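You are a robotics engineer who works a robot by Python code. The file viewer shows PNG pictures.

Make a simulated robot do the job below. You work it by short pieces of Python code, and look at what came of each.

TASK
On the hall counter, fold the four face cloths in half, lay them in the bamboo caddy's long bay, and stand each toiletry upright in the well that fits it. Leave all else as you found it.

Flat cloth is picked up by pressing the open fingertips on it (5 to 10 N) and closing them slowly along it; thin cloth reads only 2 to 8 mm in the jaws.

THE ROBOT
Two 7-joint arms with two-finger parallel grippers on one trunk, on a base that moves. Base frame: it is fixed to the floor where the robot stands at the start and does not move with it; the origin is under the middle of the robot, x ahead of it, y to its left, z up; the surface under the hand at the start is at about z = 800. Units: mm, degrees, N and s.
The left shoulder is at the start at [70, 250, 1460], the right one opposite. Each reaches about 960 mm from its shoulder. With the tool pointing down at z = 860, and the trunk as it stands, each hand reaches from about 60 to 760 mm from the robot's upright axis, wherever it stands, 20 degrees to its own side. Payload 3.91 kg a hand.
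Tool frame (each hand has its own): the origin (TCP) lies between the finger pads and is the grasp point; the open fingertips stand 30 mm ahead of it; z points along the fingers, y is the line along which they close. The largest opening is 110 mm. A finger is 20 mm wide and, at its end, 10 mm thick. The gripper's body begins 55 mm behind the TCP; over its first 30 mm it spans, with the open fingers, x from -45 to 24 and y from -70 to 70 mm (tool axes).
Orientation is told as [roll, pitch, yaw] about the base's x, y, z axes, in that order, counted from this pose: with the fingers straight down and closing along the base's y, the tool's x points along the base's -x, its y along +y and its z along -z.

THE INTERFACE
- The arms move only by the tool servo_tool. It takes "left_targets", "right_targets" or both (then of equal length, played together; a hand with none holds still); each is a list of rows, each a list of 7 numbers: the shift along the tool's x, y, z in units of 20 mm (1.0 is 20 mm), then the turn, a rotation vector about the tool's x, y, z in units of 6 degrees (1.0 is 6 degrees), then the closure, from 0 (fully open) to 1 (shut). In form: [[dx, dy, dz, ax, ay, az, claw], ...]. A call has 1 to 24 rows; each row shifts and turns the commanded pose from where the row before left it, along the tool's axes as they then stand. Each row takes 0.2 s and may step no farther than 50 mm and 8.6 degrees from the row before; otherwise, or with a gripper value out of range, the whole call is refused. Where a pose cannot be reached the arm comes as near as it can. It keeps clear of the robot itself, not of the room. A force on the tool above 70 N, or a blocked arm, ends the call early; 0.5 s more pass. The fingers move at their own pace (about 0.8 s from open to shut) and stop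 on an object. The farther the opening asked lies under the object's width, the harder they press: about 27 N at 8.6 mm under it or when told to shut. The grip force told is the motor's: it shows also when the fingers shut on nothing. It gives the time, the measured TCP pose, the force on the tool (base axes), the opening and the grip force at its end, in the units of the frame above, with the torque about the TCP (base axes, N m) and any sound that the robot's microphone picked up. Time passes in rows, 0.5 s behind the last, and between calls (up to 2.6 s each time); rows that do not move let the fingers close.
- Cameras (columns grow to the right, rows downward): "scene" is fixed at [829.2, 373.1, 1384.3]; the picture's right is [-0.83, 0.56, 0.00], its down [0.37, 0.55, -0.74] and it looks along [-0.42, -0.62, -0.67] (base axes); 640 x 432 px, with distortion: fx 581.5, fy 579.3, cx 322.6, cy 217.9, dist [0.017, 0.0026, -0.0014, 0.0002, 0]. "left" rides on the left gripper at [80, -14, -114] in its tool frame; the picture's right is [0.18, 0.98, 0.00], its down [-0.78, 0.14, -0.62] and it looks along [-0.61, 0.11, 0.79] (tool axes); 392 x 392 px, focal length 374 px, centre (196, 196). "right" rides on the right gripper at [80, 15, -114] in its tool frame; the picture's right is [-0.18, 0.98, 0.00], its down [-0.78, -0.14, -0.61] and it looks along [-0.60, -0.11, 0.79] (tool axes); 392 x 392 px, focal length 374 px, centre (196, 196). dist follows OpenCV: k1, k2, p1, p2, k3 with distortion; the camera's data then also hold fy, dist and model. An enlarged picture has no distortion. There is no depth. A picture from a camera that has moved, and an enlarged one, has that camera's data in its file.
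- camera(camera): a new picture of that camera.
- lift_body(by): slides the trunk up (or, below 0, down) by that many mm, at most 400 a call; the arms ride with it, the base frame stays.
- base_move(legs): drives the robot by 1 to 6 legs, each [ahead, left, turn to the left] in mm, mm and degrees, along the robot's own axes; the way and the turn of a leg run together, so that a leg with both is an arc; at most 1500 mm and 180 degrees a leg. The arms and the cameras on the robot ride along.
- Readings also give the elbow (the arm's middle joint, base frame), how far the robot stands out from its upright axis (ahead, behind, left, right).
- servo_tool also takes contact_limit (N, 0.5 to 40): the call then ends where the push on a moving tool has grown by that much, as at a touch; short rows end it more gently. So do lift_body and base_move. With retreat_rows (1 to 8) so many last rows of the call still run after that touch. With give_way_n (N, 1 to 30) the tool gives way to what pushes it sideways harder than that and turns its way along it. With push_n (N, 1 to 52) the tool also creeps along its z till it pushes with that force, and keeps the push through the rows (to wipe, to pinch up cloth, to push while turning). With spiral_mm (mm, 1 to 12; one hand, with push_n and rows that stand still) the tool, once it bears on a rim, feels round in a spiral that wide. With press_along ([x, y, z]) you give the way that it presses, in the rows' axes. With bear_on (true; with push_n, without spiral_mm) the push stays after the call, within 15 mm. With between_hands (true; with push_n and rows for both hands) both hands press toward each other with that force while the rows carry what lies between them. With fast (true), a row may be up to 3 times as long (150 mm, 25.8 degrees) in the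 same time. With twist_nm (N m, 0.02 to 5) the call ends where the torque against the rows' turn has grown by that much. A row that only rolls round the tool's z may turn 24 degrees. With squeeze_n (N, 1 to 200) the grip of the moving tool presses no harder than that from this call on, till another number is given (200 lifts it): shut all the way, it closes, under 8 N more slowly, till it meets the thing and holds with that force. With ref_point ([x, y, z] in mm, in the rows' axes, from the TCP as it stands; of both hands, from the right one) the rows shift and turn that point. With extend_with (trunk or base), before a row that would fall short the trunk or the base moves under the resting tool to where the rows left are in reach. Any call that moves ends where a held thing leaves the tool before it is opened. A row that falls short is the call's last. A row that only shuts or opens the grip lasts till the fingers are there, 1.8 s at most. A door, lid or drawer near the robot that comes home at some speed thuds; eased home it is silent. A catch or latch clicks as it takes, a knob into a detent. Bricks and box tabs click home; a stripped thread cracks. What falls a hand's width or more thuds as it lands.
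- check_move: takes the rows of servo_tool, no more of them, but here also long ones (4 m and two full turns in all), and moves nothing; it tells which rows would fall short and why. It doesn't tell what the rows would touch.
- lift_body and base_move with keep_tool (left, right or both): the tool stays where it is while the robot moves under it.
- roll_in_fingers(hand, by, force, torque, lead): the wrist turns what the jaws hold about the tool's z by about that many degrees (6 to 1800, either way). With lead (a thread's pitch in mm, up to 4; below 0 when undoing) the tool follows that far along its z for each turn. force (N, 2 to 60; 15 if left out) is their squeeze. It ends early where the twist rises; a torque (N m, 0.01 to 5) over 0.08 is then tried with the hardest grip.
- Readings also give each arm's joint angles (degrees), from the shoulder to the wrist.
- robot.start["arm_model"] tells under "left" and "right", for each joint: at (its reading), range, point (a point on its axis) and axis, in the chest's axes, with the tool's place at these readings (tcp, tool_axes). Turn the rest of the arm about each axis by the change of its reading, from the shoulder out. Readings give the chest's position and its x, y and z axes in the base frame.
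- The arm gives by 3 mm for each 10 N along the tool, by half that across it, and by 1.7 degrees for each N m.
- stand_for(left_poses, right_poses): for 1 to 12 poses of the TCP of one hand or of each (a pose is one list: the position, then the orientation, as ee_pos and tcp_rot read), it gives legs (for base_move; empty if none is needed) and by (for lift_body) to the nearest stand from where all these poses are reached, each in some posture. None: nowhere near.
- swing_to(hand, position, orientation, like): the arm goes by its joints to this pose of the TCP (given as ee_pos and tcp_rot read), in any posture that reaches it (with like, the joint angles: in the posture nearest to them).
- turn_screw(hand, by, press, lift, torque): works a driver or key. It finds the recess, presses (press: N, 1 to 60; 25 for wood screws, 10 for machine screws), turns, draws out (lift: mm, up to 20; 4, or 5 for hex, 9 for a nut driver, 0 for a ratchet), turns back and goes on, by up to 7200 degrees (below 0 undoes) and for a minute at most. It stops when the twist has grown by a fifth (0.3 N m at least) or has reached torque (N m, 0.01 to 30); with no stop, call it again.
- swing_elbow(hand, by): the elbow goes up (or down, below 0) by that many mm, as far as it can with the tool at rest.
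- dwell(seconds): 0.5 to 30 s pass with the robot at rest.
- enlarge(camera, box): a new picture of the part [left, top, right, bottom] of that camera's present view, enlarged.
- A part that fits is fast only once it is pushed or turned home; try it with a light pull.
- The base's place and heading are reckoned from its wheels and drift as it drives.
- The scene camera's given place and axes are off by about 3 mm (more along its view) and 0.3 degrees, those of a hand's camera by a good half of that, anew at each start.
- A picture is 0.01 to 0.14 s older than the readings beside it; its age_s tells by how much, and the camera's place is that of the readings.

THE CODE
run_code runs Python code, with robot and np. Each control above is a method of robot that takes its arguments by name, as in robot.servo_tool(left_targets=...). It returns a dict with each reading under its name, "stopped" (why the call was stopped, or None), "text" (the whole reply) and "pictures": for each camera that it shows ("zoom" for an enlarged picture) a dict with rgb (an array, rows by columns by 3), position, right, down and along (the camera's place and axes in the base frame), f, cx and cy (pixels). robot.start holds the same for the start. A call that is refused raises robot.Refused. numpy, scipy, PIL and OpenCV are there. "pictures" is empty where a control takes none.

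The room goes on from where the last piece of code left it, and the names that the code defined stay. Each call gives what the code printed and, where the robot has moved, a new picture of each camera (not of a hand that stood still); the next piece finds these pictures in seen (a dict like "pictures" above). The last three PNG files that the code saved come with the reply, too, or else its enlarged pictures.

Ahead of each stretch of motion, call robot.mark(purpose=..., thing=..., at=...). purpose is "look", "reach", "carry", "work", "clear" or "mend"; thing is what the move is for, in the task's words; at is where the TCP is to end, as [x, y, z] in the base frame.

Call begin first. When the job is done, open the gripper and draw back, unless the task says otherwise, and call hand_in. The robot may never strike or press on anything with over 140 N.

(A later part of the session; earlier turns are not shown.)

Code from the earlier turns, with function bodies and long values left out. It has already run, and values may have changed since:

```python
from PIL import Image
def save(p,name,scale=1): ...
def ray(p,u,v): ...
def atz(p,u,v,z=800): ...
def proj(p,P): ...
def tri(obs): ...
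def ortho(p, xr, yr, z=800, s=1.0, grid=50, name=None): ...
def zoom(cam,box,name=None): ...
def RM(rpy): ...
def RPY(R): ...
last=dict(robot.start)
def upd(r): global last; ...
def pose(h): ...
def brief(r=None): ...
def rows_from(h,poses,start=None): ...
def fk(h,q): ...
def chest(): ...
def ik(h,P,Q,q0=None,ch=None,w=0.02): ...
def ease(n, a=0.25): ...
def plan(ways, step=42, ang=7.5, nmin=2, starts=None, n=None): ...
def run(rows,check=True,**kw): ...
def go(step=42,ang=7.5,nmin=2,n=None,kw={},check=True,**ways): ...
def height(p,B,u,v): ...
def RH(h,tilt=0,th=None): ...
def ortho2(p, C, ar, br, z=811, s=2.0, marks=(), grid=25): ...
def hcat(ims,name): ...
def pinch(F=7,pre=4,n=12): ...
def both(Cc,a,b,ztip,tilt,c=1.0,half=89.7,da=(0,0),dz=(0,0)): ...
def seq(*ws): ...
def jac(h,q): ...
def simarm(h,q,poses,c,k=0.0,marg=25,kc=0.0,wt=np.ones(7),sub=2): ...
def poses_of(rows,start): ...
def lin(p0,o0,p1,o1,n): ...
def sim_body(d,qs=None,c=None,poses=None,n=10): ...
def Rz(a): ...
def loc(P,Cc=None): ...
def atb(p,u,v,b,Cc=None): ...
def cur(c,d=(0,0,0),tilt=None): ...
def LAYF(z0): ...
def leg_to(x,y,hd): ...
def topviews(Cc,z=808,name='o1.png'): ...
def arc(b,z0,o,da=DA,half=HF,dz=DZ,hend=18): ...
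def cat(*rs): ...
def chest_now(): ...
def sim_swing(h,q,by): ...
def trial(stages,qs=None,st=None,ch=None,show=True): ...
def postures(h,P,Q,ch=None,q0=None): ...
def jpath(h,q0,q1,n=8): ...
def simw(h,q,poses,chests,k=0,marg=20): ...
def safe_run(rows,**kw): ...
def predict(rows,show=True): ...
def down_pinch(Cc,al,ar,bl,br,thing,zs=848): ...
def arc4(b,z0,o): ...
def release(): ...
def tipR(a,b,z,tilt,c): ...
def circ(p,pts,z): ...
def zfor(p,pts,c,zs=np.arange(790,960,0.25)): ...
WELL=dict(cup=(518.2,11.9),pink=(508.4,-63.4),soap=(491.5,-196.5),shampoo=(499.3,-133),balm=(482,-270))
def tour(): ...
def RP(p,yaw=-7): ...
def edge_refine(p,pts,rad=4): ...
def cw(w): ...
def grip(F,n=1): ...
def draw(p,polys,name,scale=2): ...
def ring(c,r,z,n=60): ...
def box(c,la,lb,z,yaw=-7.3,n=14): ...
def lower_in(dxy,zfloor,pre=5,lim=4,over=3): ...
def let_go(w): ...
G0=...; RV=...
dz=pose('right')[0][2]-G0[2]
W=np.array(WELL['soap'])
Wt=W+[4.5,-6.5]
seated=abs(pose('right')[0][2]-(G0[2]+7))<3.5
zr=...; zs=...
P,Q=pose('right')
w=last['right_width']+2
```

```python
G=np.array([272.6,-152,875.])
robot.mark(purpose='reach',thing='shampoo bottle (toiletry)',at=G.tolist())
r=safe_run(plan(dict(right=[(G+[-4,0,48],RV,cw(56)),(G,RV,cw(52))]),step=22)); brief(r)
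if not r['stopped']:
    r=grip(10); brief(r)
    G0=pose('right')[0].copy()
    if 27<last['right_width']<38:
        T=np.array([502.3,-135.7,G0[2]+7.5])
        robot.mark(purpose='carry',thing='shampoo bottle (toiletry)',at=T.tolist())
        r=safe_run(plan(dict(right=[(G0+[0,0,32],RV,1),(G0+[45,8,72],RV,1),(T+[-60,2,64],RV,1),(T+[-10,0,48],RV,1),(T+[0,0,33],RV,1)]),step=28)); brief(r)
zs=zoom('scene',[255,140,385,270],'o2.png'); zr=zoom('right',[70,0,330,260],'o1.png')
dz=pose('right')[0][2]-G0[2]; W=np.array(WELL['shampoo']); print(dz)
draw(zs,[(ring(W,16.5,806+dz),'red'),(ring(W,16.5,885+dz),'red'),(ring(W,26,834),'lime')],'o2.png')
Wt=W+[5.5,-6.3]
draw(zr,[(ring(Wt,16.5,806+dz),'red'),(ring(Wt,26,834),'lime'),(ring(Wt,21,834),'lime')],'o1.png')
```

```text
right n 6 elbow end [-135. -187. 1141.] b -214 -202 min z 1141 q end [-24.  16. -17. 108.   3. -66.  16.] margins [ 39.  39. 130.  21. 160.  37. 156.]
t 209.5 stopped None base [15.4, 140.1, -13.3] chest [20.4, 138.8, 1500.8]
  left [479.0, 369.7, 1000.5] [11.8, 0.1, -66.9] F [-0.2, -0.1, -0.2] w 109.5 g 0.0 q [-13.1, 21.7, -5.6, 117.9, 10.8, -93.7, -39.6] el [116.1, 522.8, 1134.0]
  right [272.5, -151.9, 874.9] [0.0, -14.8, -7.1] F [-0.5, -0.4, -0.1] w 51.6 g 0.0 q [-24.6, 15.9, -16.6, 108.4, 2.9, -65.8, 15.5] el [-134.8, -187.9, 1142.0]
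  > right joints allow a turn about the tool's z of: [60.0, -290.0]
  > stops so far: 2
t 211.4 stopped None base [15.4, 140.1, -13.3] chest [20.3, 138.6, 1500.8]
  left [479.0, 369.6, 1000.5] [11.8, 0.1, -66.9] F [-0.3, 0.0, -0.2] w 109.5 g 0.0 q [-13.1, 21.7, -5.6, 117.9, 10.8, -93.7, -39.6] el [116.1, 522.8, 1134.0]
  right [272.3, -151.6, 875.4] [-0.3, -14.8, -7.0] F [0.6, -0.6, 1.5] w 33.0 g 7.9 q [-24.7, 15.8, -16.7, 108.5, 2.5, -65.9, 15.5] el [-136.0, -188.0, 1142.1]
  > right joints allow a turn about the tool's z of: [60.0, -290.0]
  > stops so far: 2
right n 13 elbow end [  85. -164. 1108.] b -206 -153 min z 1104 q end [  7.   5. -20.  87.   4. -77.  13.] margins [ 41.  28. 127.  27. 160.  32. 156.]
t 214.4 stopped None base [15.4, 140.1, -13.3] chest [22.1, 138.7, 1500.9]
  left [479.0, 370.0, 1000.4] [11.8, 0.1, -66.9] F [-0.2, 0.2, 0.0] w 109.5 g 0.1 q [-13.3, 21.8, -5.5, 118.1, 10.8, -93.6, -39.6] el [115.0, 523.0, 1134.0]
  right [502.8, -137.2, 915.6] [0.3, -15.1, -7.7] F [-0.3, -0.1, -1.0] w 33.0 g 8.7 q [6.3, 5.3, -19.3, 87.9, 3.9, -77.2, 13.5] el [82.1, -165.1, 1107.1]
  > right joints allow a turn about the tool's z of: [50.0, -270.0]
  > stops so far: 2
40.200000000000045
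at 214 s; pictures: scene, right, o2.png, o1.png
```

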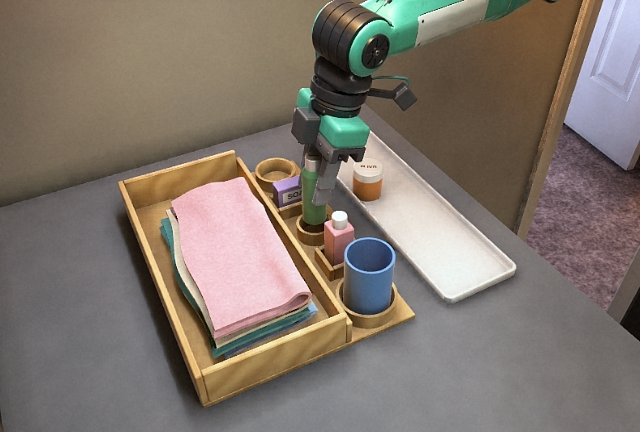

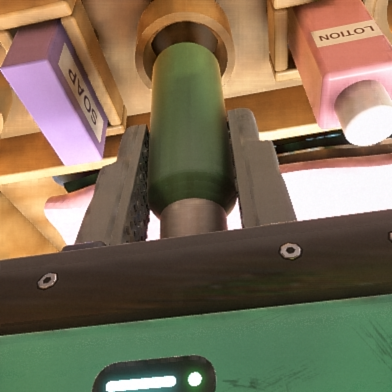

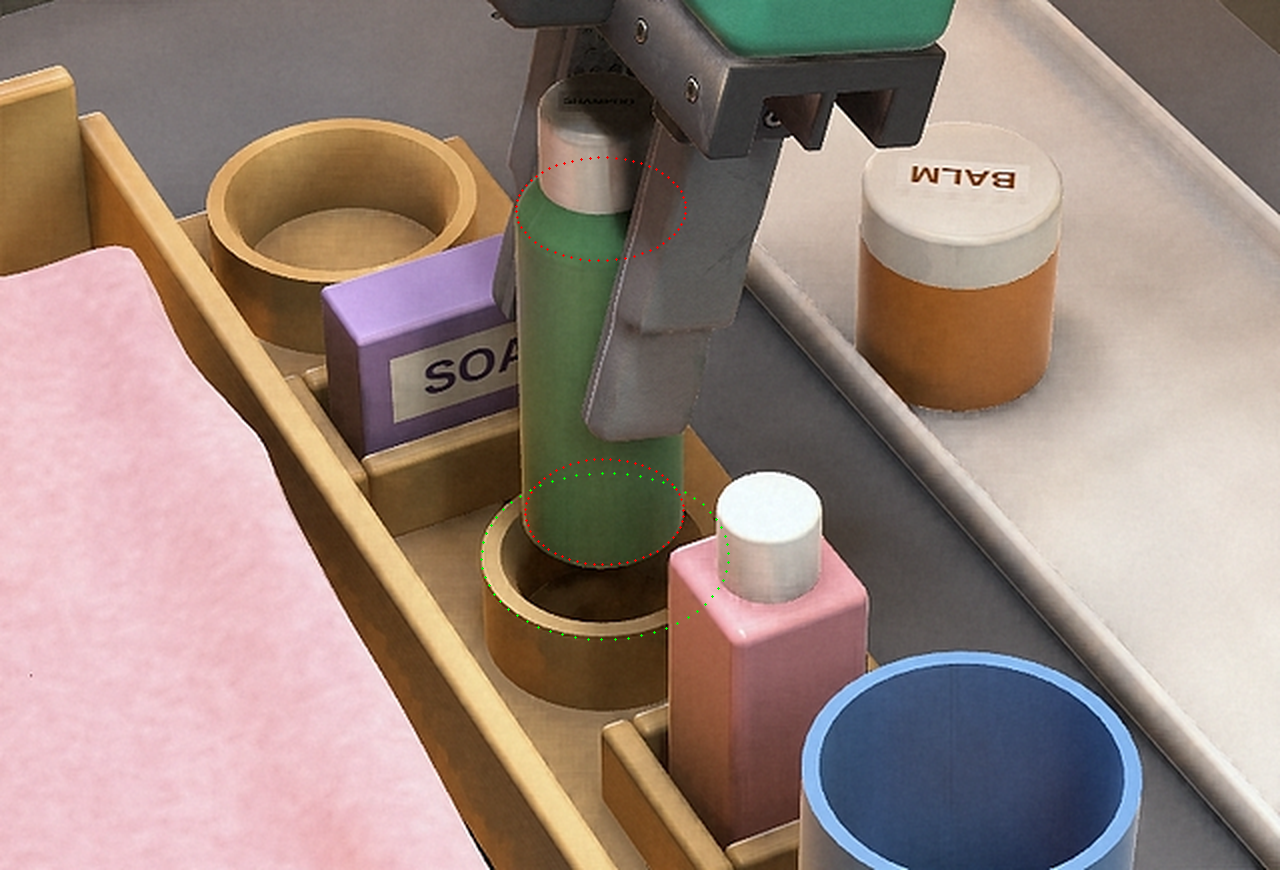

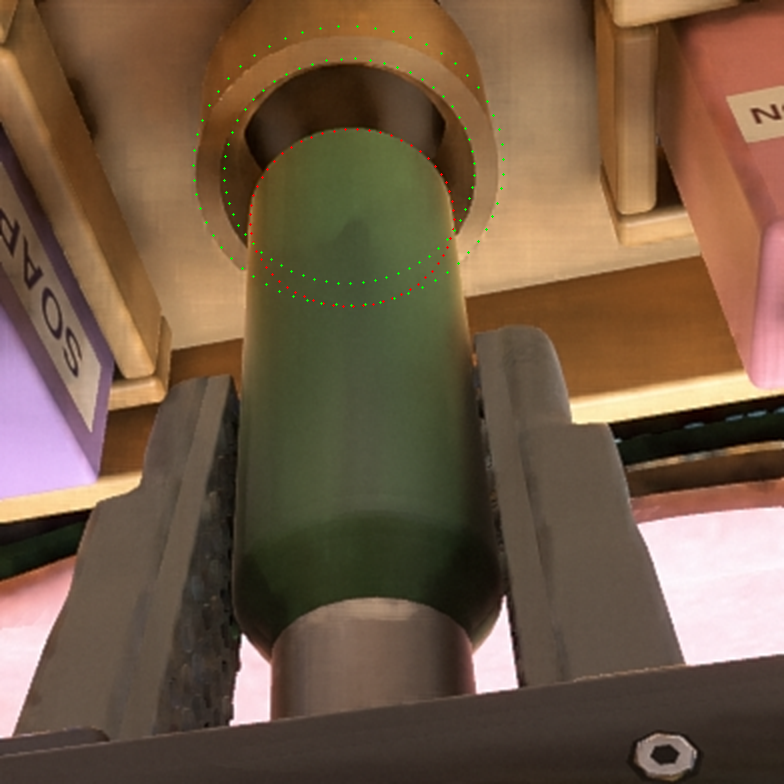

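```python
r=lower_in((0.5,0),G0[2]+7.5)
seated=abs(pose('right')[0][2]-(G0[2]+7.5))<3.5
if seated:
    P=pose('right')[0]
    robot.mark(purpose='clear',thing='shampoo bottle (toiletry)',at=(P+[-25,0,65]).tolist())
    r=let_go(47); print(last['right_width'])
    PH=np.array([366,-173,928.])
    rows=plan(dict(right=[(P+[-12,1,35],RV,cw(47)),(P+[-55,2,62],RV,cw(52)),(PH,RV,cw(68))]),step=26)
    robot.mark(purpose='reach',thing='balm jar (toiletry)',at=PH.tolist())
    r=safe_run(rows); brief(r)
    zs=zoom('scene',[300,100,430,230],'o2.png'); zr=zoom('right',[70,0,330,260],'o1.png')
    draw(zr,[(ring((385.2,-177.5),23,857),'red')],'o1.png')
```

```text
STOPPED stopped in row 9 (right hand): the force on the tool changed by as much as was asked; the commanded pose now lies on the row's line, as far along as the tool got
t 216.9 stopped stopped in row 9 (right hand): the force on the tool changed by as much as was asked; the commanded pose now lies on the row's line, as far along as the tool got base [15.4, 140.1, -13.3] chest [22.2, 138.7, 1500.8]
  left [479.2, 369.8, 1000.4] [11.8, 0.1, -66.9] F [-0.3, 0.0, 0.0] w 109.5 g 0.1 q [-13.2, 21.8, -5.6, 118.1, 10.8, -93.7, -39.6] el [115.0, 523.0, 1134.0]
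  right [503.1, -137.0, 884.6] [-0.1, -14.8, -7.1] F [-0.2, 0.0, -1.0] w 33.0 g 8.1 q [6.7, 5.0, -19.8, 82.6, 3.5, -72.7, 13.1] el [85.9, -163.2, 1106.9]
  > right joints allow a turn about the tool's z of: [60.0, -270.0]
  > stops so far: 2
  > stopped in row 9 (right hand): the force on the tool changed by as much as was asked; the commanded pose now lies on the row's line, as far along as the tool got
z vs floor 1.7000000000000455
46.8
right n 9 elbow end [ -52. -196. 1117.] b -201 -152 min z 1104 q end [-12.  14. -15. 108.   7. -78.  13.] margins [ 54.  28. 127.  36. 157.  33. 158.]
t 219.7 stopped None base [15.4, 140.1, -13.3] chest [21.0, 138.3, 1501.1]
  left [479.0, 369.6, 1000.5] [11.8, 0.1, -66.9] F [-0.2, 0.0, -0.2] w 109.5 g 0.1 q [-13.1, 21.7, -5.6, 117.9, 10.8, -93.7, -39.6] el [116.1, 523.0, 1134.0]
  right [366.7, -173.3, 928.1] [0.1, -15.1, -7.5] F [-0.3, -0.2, -0.2] w 66.9 g 0.1 q [-12.0, 14.1, -15.3, 108.0, 6.9, -77.6, 12.8] el [-53.0, -197.0, 1117.0]
  > right joints allow a turn about the tool's z of: [70.0, -280.0]
  > stops so far: 2
at 220 s; pictures: scene, right, o2.png, o1.png
```

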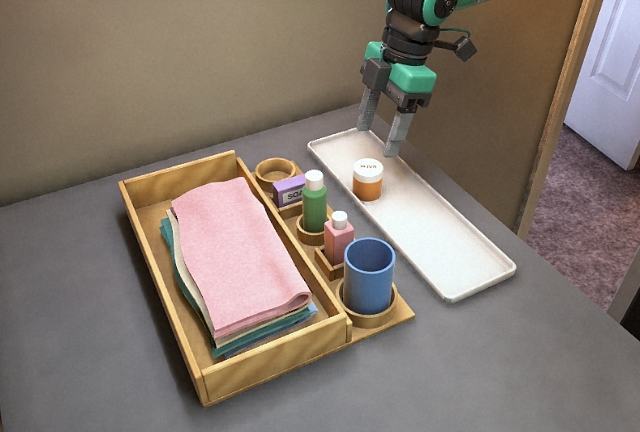

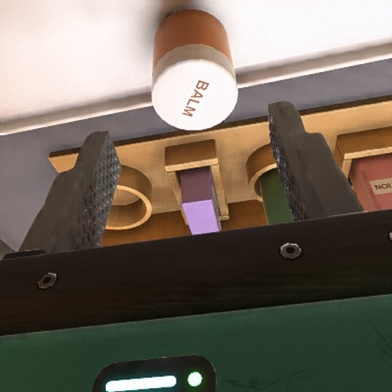

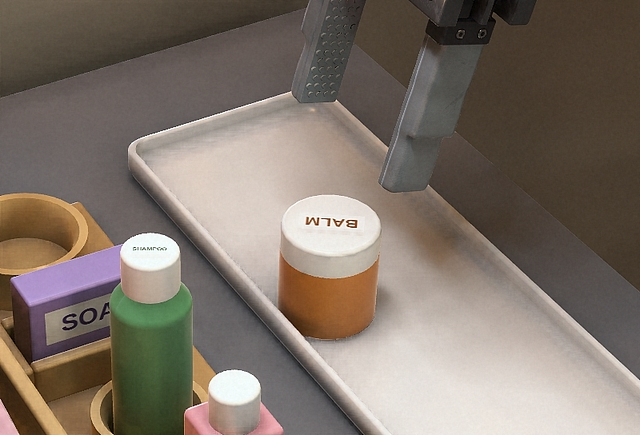

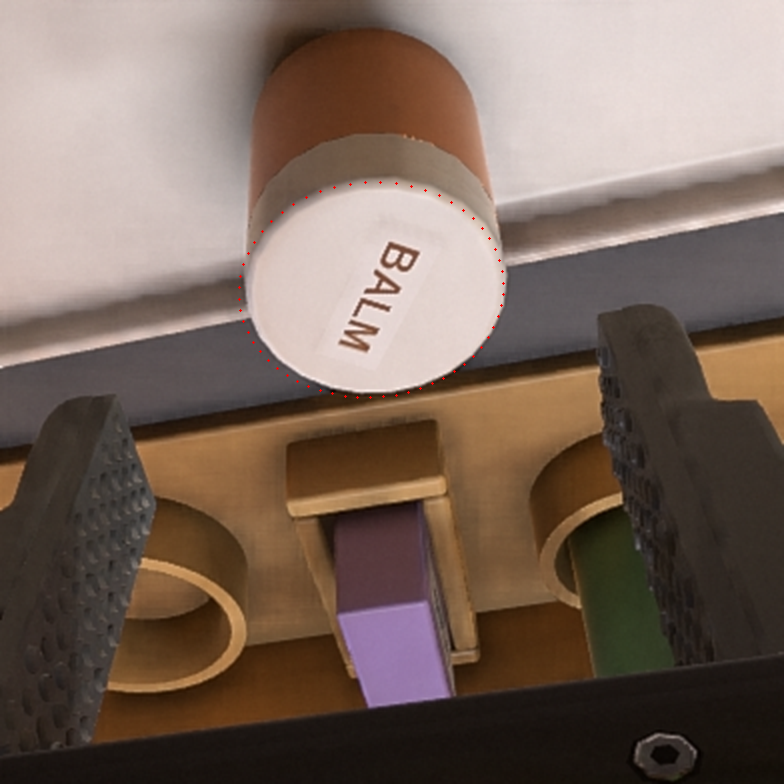

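```python
G=np.array([379.5,-173.7,867.5])
robot.mark(purpose='reach',thing='balm jar (toiletry)',at=G.tolist())
r=safe_run(plan(dict(right=[(G+[-3,0,30],RV,cw(66)),(G,RV,cw(62))]),step=20)); brief(r)
if not r['stopped']:
    r=grip(10); brief(r)
    G0=pose('right')[0].copy()
    if 40<last['right_width']<50:
        T=np.array([483.3,-273.4,G0[2]+4.5])
        robot.mark(purpose='carry',thing='balm jar (toiletry)',at=T.tolist())
        r=safe_run(plan(dict(right=[(G0+[0,0,22],RV,1),(G0+[15,-50,46],RV,1),(T+[-48,10,44],RV,1),(T+[0,0,33],RV,1)]),step=24)); brief(r)
zs=zoom('scene',[220,100,340,220],'o2.png'); zr=zoom('right',[70,0,330,260],'o1.png')
dz=pose('right')[0][2]-G0[2]; W=np.array(WELL['balm']); print(dz)
draw(zs,[(ring(W,22.3,809+dz),'red'),(ring(W,22.8,857+dz),'red'),(ring(W,31.5,834),'lime')],'o2.png')
Wt=W+[6.5,-7]
draw(zr,[(ring(Wt,22.3,809+dz),'red'),(ring(Wt,31.5,834),'lime'),(ring(Wt,27,834),'lime')],'o1.png')
```

```text
right n 4 elbow end [ -34. -189. 1112.] b -199 -192 min z 1112 q end [ -9.  13. -16.  96.   6. -69.  12.] margins [ 55.  36. 131.  39. 157.  39. 159.]
t 220.9 stopped None base [15.4, 140.1, -13.3] chest [21.1, 138.4, 1501.1]
  left [479.0, 369.7, 1000.5] [11.8, 0.1, -66.9] F [-0.2, 0.1, 0.2] w 109.5 g 0.0 q [-13.2, 21.7, -5.6, 118.0, 10.8, -93.7, -39.6] el [116.1, 523.0, 1134.0]
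  right [378.8, -173.3, 867.2] [0.1, -15.0, -7.4] F [-0.5, -0.2, -0.1] w 63.0 g 0.1 q [-9.7, 12.6, -16.3, 96.6, 6.1, -68.9, 12.1] el [-36.0, -188.8, 1112.1]
  > right joints allow a turn about the tool's z of: [70.0, -290.0]
  > stops so far: 2
t 222.8 stopped None base [15.4, 140.1, -13.3] chest [21.1, 138.4, 1501.1]
  left [478.9, 369.7, 1000.6] [11.8, 0.1, -66.9] F [-0.2, 0.1, 0.0] w 109.5 g 0.1 q [-13.2, 21.7, -5.6, 118.0, 10.8, -93.7, -39.6] el [116.1, 523.0, 1134.0]
  right [379.1, -173.7, 866.8] [-0.2, -14.9, -7.4] F [-0.5, -0.1, -0.4] w 45.6 g 7.9 q [-9.6, 12.5, -16.4, 96.5, 5.8, -69.0, 12.2] el [-36.0, -188.8, 1112.1]
  > right joints allow a turn about the tool's z of: [70.0, -290.0]
  > stops so far: 2
right n 10 elbow end [  67. -240. 1121.] b -237 -192 min z 1112 q end [  7.  16. -12.  84.  16. -73.   4.] margins [ 56.  36. 131.  43. 148.  40. 160.]
t 225.3 stopped None base [15.4, 140.1, -13.3] chest [21.9, 138.1, 1500.7]
  left [478.9, 369.4, 1000.6] [11.8, 0.1, -66.9] F [-0.2, 0.1, 0.0] w 109.5 g 0.0 q [-13.3, 21.8, -5.5, 118.1, 10.8, -93.6, -39.6] el [115.2, 523.0, 1133.9]
  right [483.5, -273.4, 904.8] [0.1, -15.0, -6.9] F [-0.7, -0.1, -0.9] w 45.6 g 8.1 q [6.4, 16.5, -12.5, 85.1, 16.5, -73.0, 4.1] el [63.9, -241.9, 1121.1]
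  > right joints allow a turn about the tool's z of: [100.0, -260.0]
  > stops so far: 2
38.0
at 225 s; pictures: scene, right, o2.png, o1.png
```

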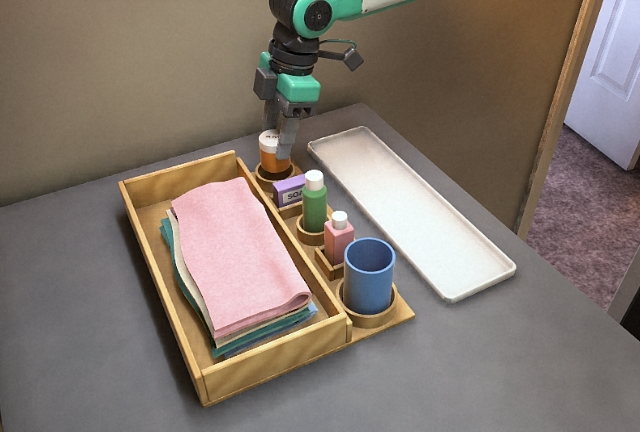

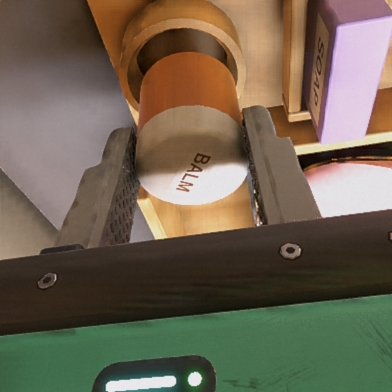

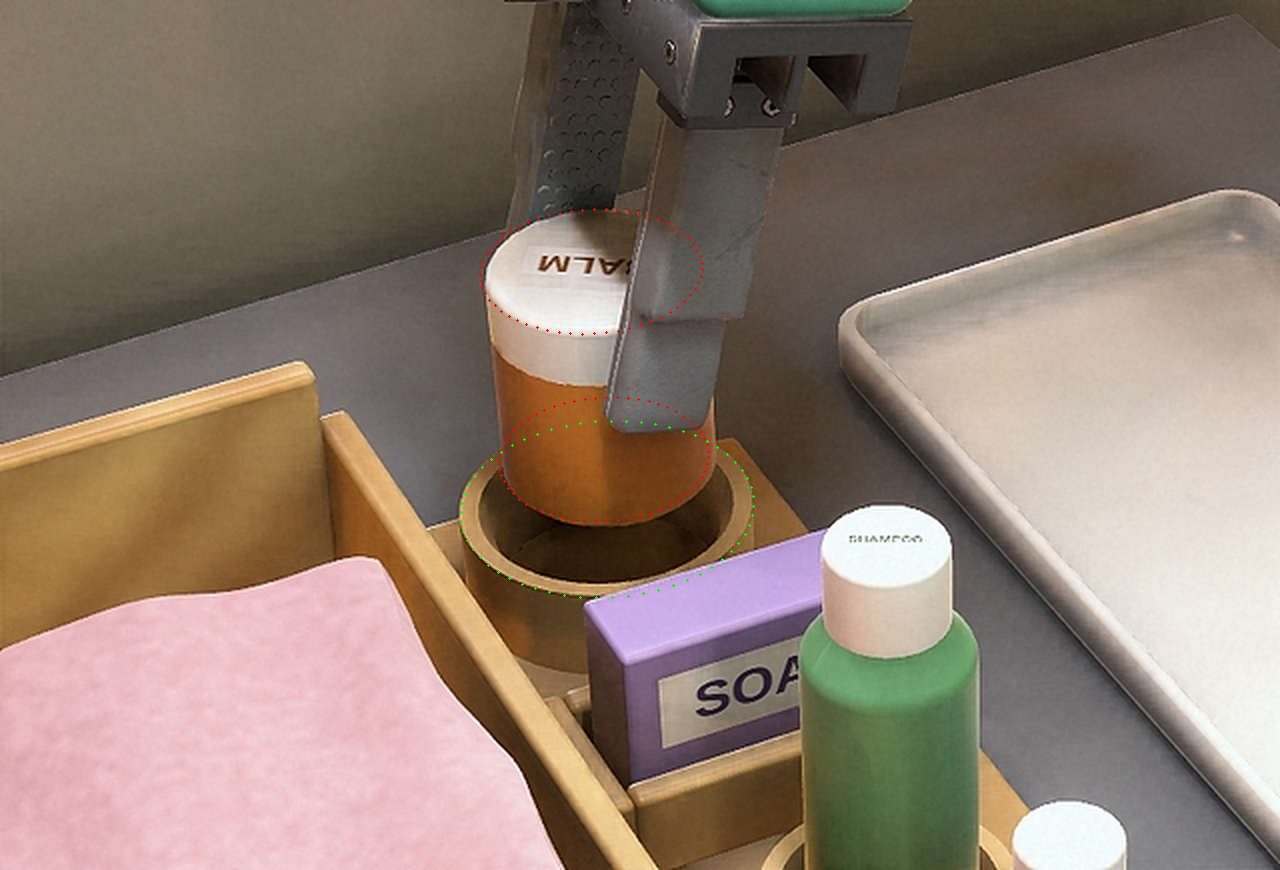

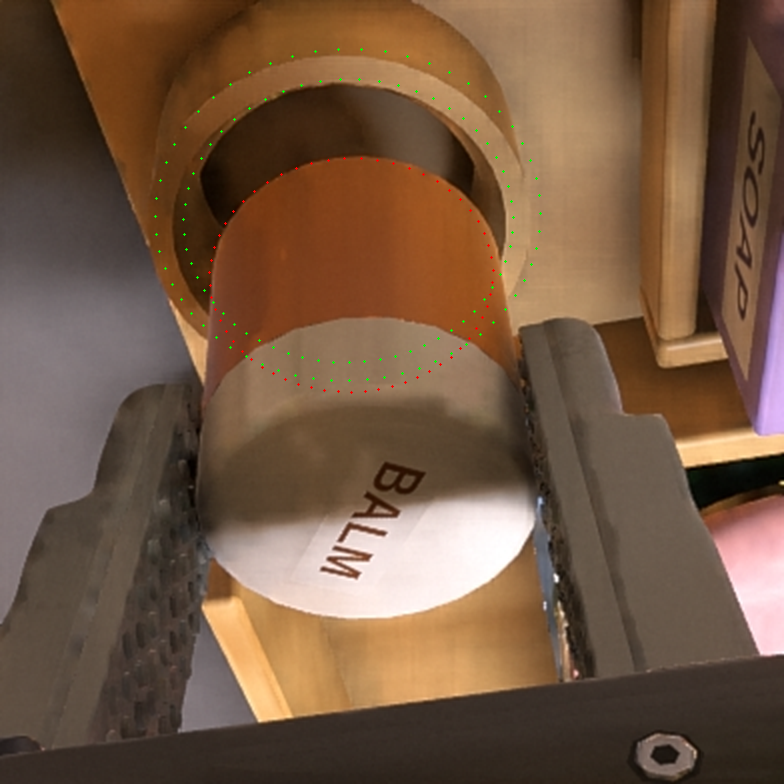

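```python
r=lower_in((0.8,-1.2),G0[2]+5)
seated=abs(pose('right')[0][2]-(G0[2]+5))<3.5
if seated:
    P=pose('right')[0]; PH=np.array([370,-235,1010.])
    robot.mark(purpose='clear',thing='balm jar (toiletry)',at=PH.tolist())
    r=let_go(58); print(last['right_width'])
    r=safe_run(plan(dict(right=[(P+[-10,1,42],RV,cw(58)),(PH,RV,0)]),step=28)); brief(r)
zs=zoom('scene',[110,130,430,410],'o2.png'); zs2=zoom('scene',[240,140,420,335],'o1.png')
```

```text
STOPPED stopped in row 9 (right hand): the force on the tool changed by as much as was asked; the commanded pose now lies on the row's line, as far along as the tool got
t 227.8 stopped stopped in row 9 (right hand): the force on the tool changed by as much as was asked; the commanded pose now lies on the row's line, as far along as the tool got base [15.4, 140.1, -13.3] chest [21.6, 138.1, 1500.7]
  left [478.9, 369.3, 1000.3] [11.8, 0.1, -66.9] F [-0.3, 0.2, -0.1] w 109.5 g 0.1 q [-13.2, 21.8, -5.6, 118.1, 10.8, -93.7, -39.6] el [115.2, 523.0, 1133.9]
  right [485.3, -274.2, 871.4] [-0.1, -15.0, -7.4] F [-1.2, -1.2, -0.4] w 45.6 g 7.4 q [7.2, 15.4, -13.1, 79.0, 15.6, -68.0, 3.7] el [71.1, -236.0, 1119.9]
  > right joints allow a turn about the tool's z of: [110.0, -260.0]
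  > stops so far: 2
  > stopped in row 9 (right hand): the force on the tool changed by as much as was asked; the commanded pose now lies on the row's line, as far along as the tool got
z vs floor -0.39999999999997726
57.6
right n 9 elbow end [ -43. -247. 1128.] b -250 -227 min z 1120 q end [ -9.  21.  -9. 117.  16. -88.  11.] margins [ 57.  39. 134.  27. 147.  27. 161.]
t 230.6 stopped None base [15.4, 140.1, -13.3] chest [20.9, 138.0, 1500.9]
  left [478.7, 369.5, 1000.3] [11.8, 0.1, -66.9] F [-0.1, 0.1, 0.1] w 109.5 g 0.0 q [-13.1, 21.7, -5.6, 118.0, 10.8, -93.7, -39.6] el [116.0, 523.0, 1133.9]
  right [368.8, -235.5, 1009.6] [0.0, -15.4, -7.5] F [-0.6, -0.3, -0.2] w 109.5 g 0.0 q [-9.8, 21.2, -9.0, 117.4, 16.4, -87.7, 11.4] el [-47.1, -247.9, 1128.9]
  > right joints allow a turn about the tool's z of: [90.0, -230.0]
  > stops so far: 2
at 231 s; pictures: scene, right, o2.png, o1.png
```

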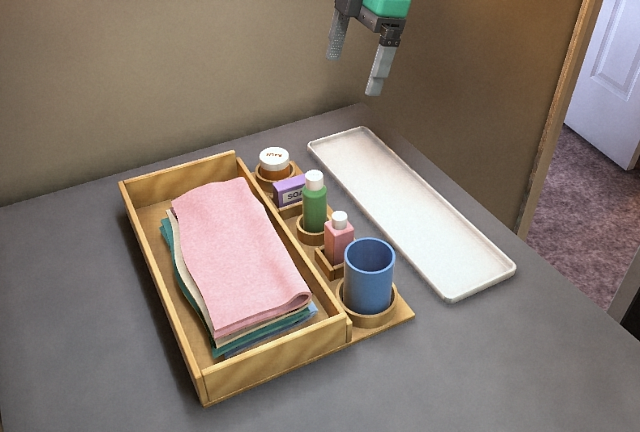

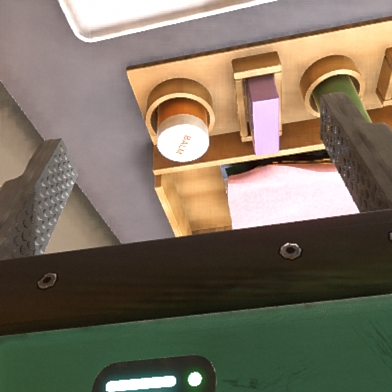

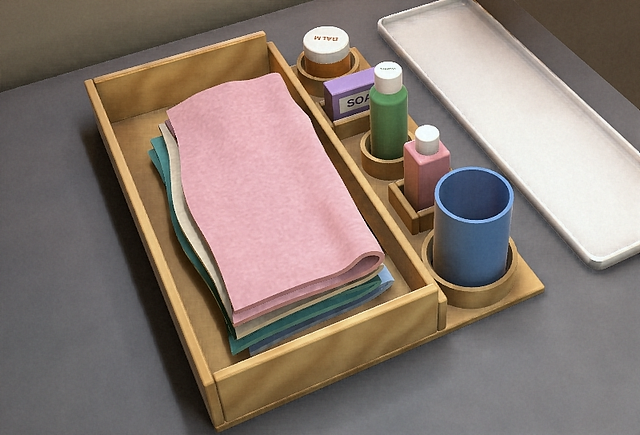

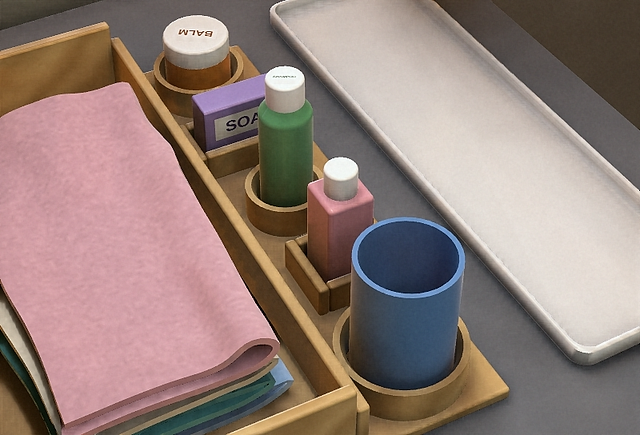

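```python
zoom('scene',[150,165,270,260],'o1.png'); zoom('scene',[195,270,335,365],'o2.png'); p=zoom('right',[190,130,350,240]); Image.fromarray(p['rgb']).rotate(180).resize((784,784)).save('o3.png')
```

```text
at 231 s; pictures: o1.png, o2.png, o3.png
```

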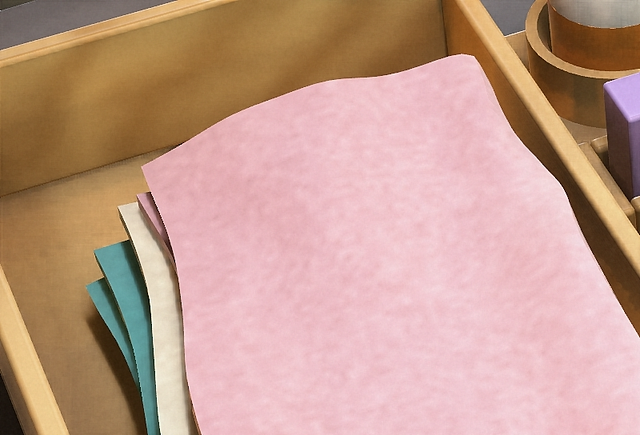

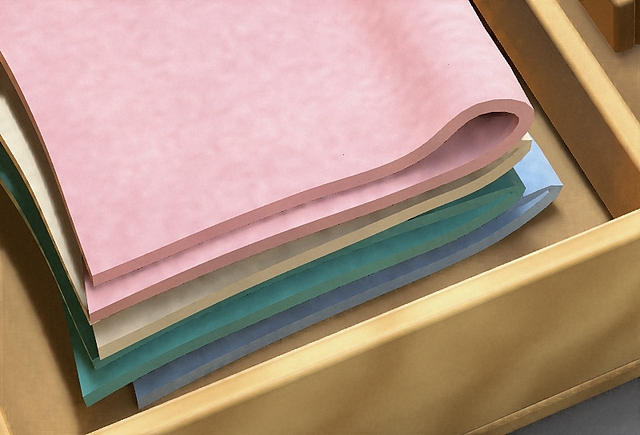

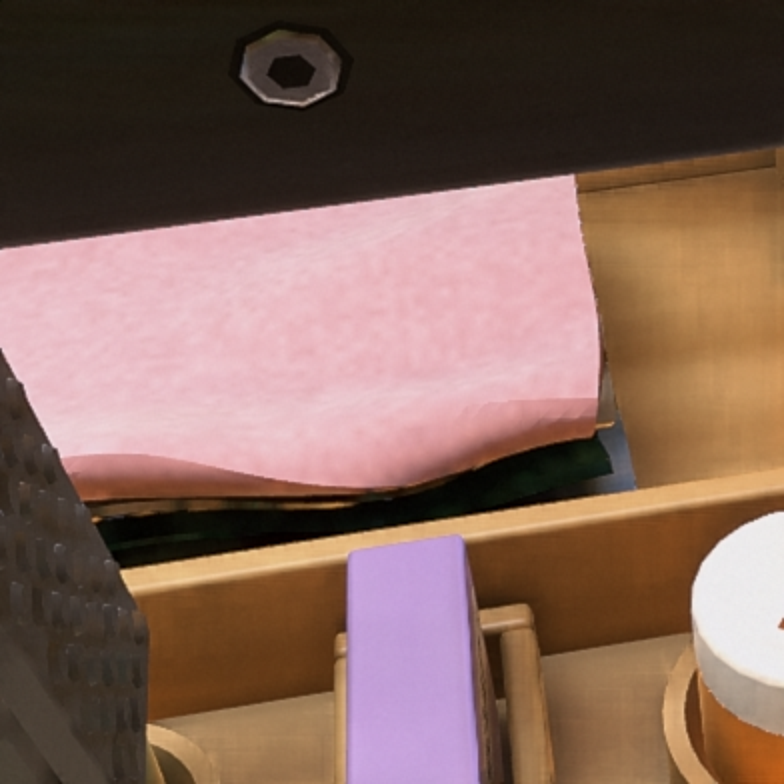

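Request:
hand_in()

```text
Handed in.
```

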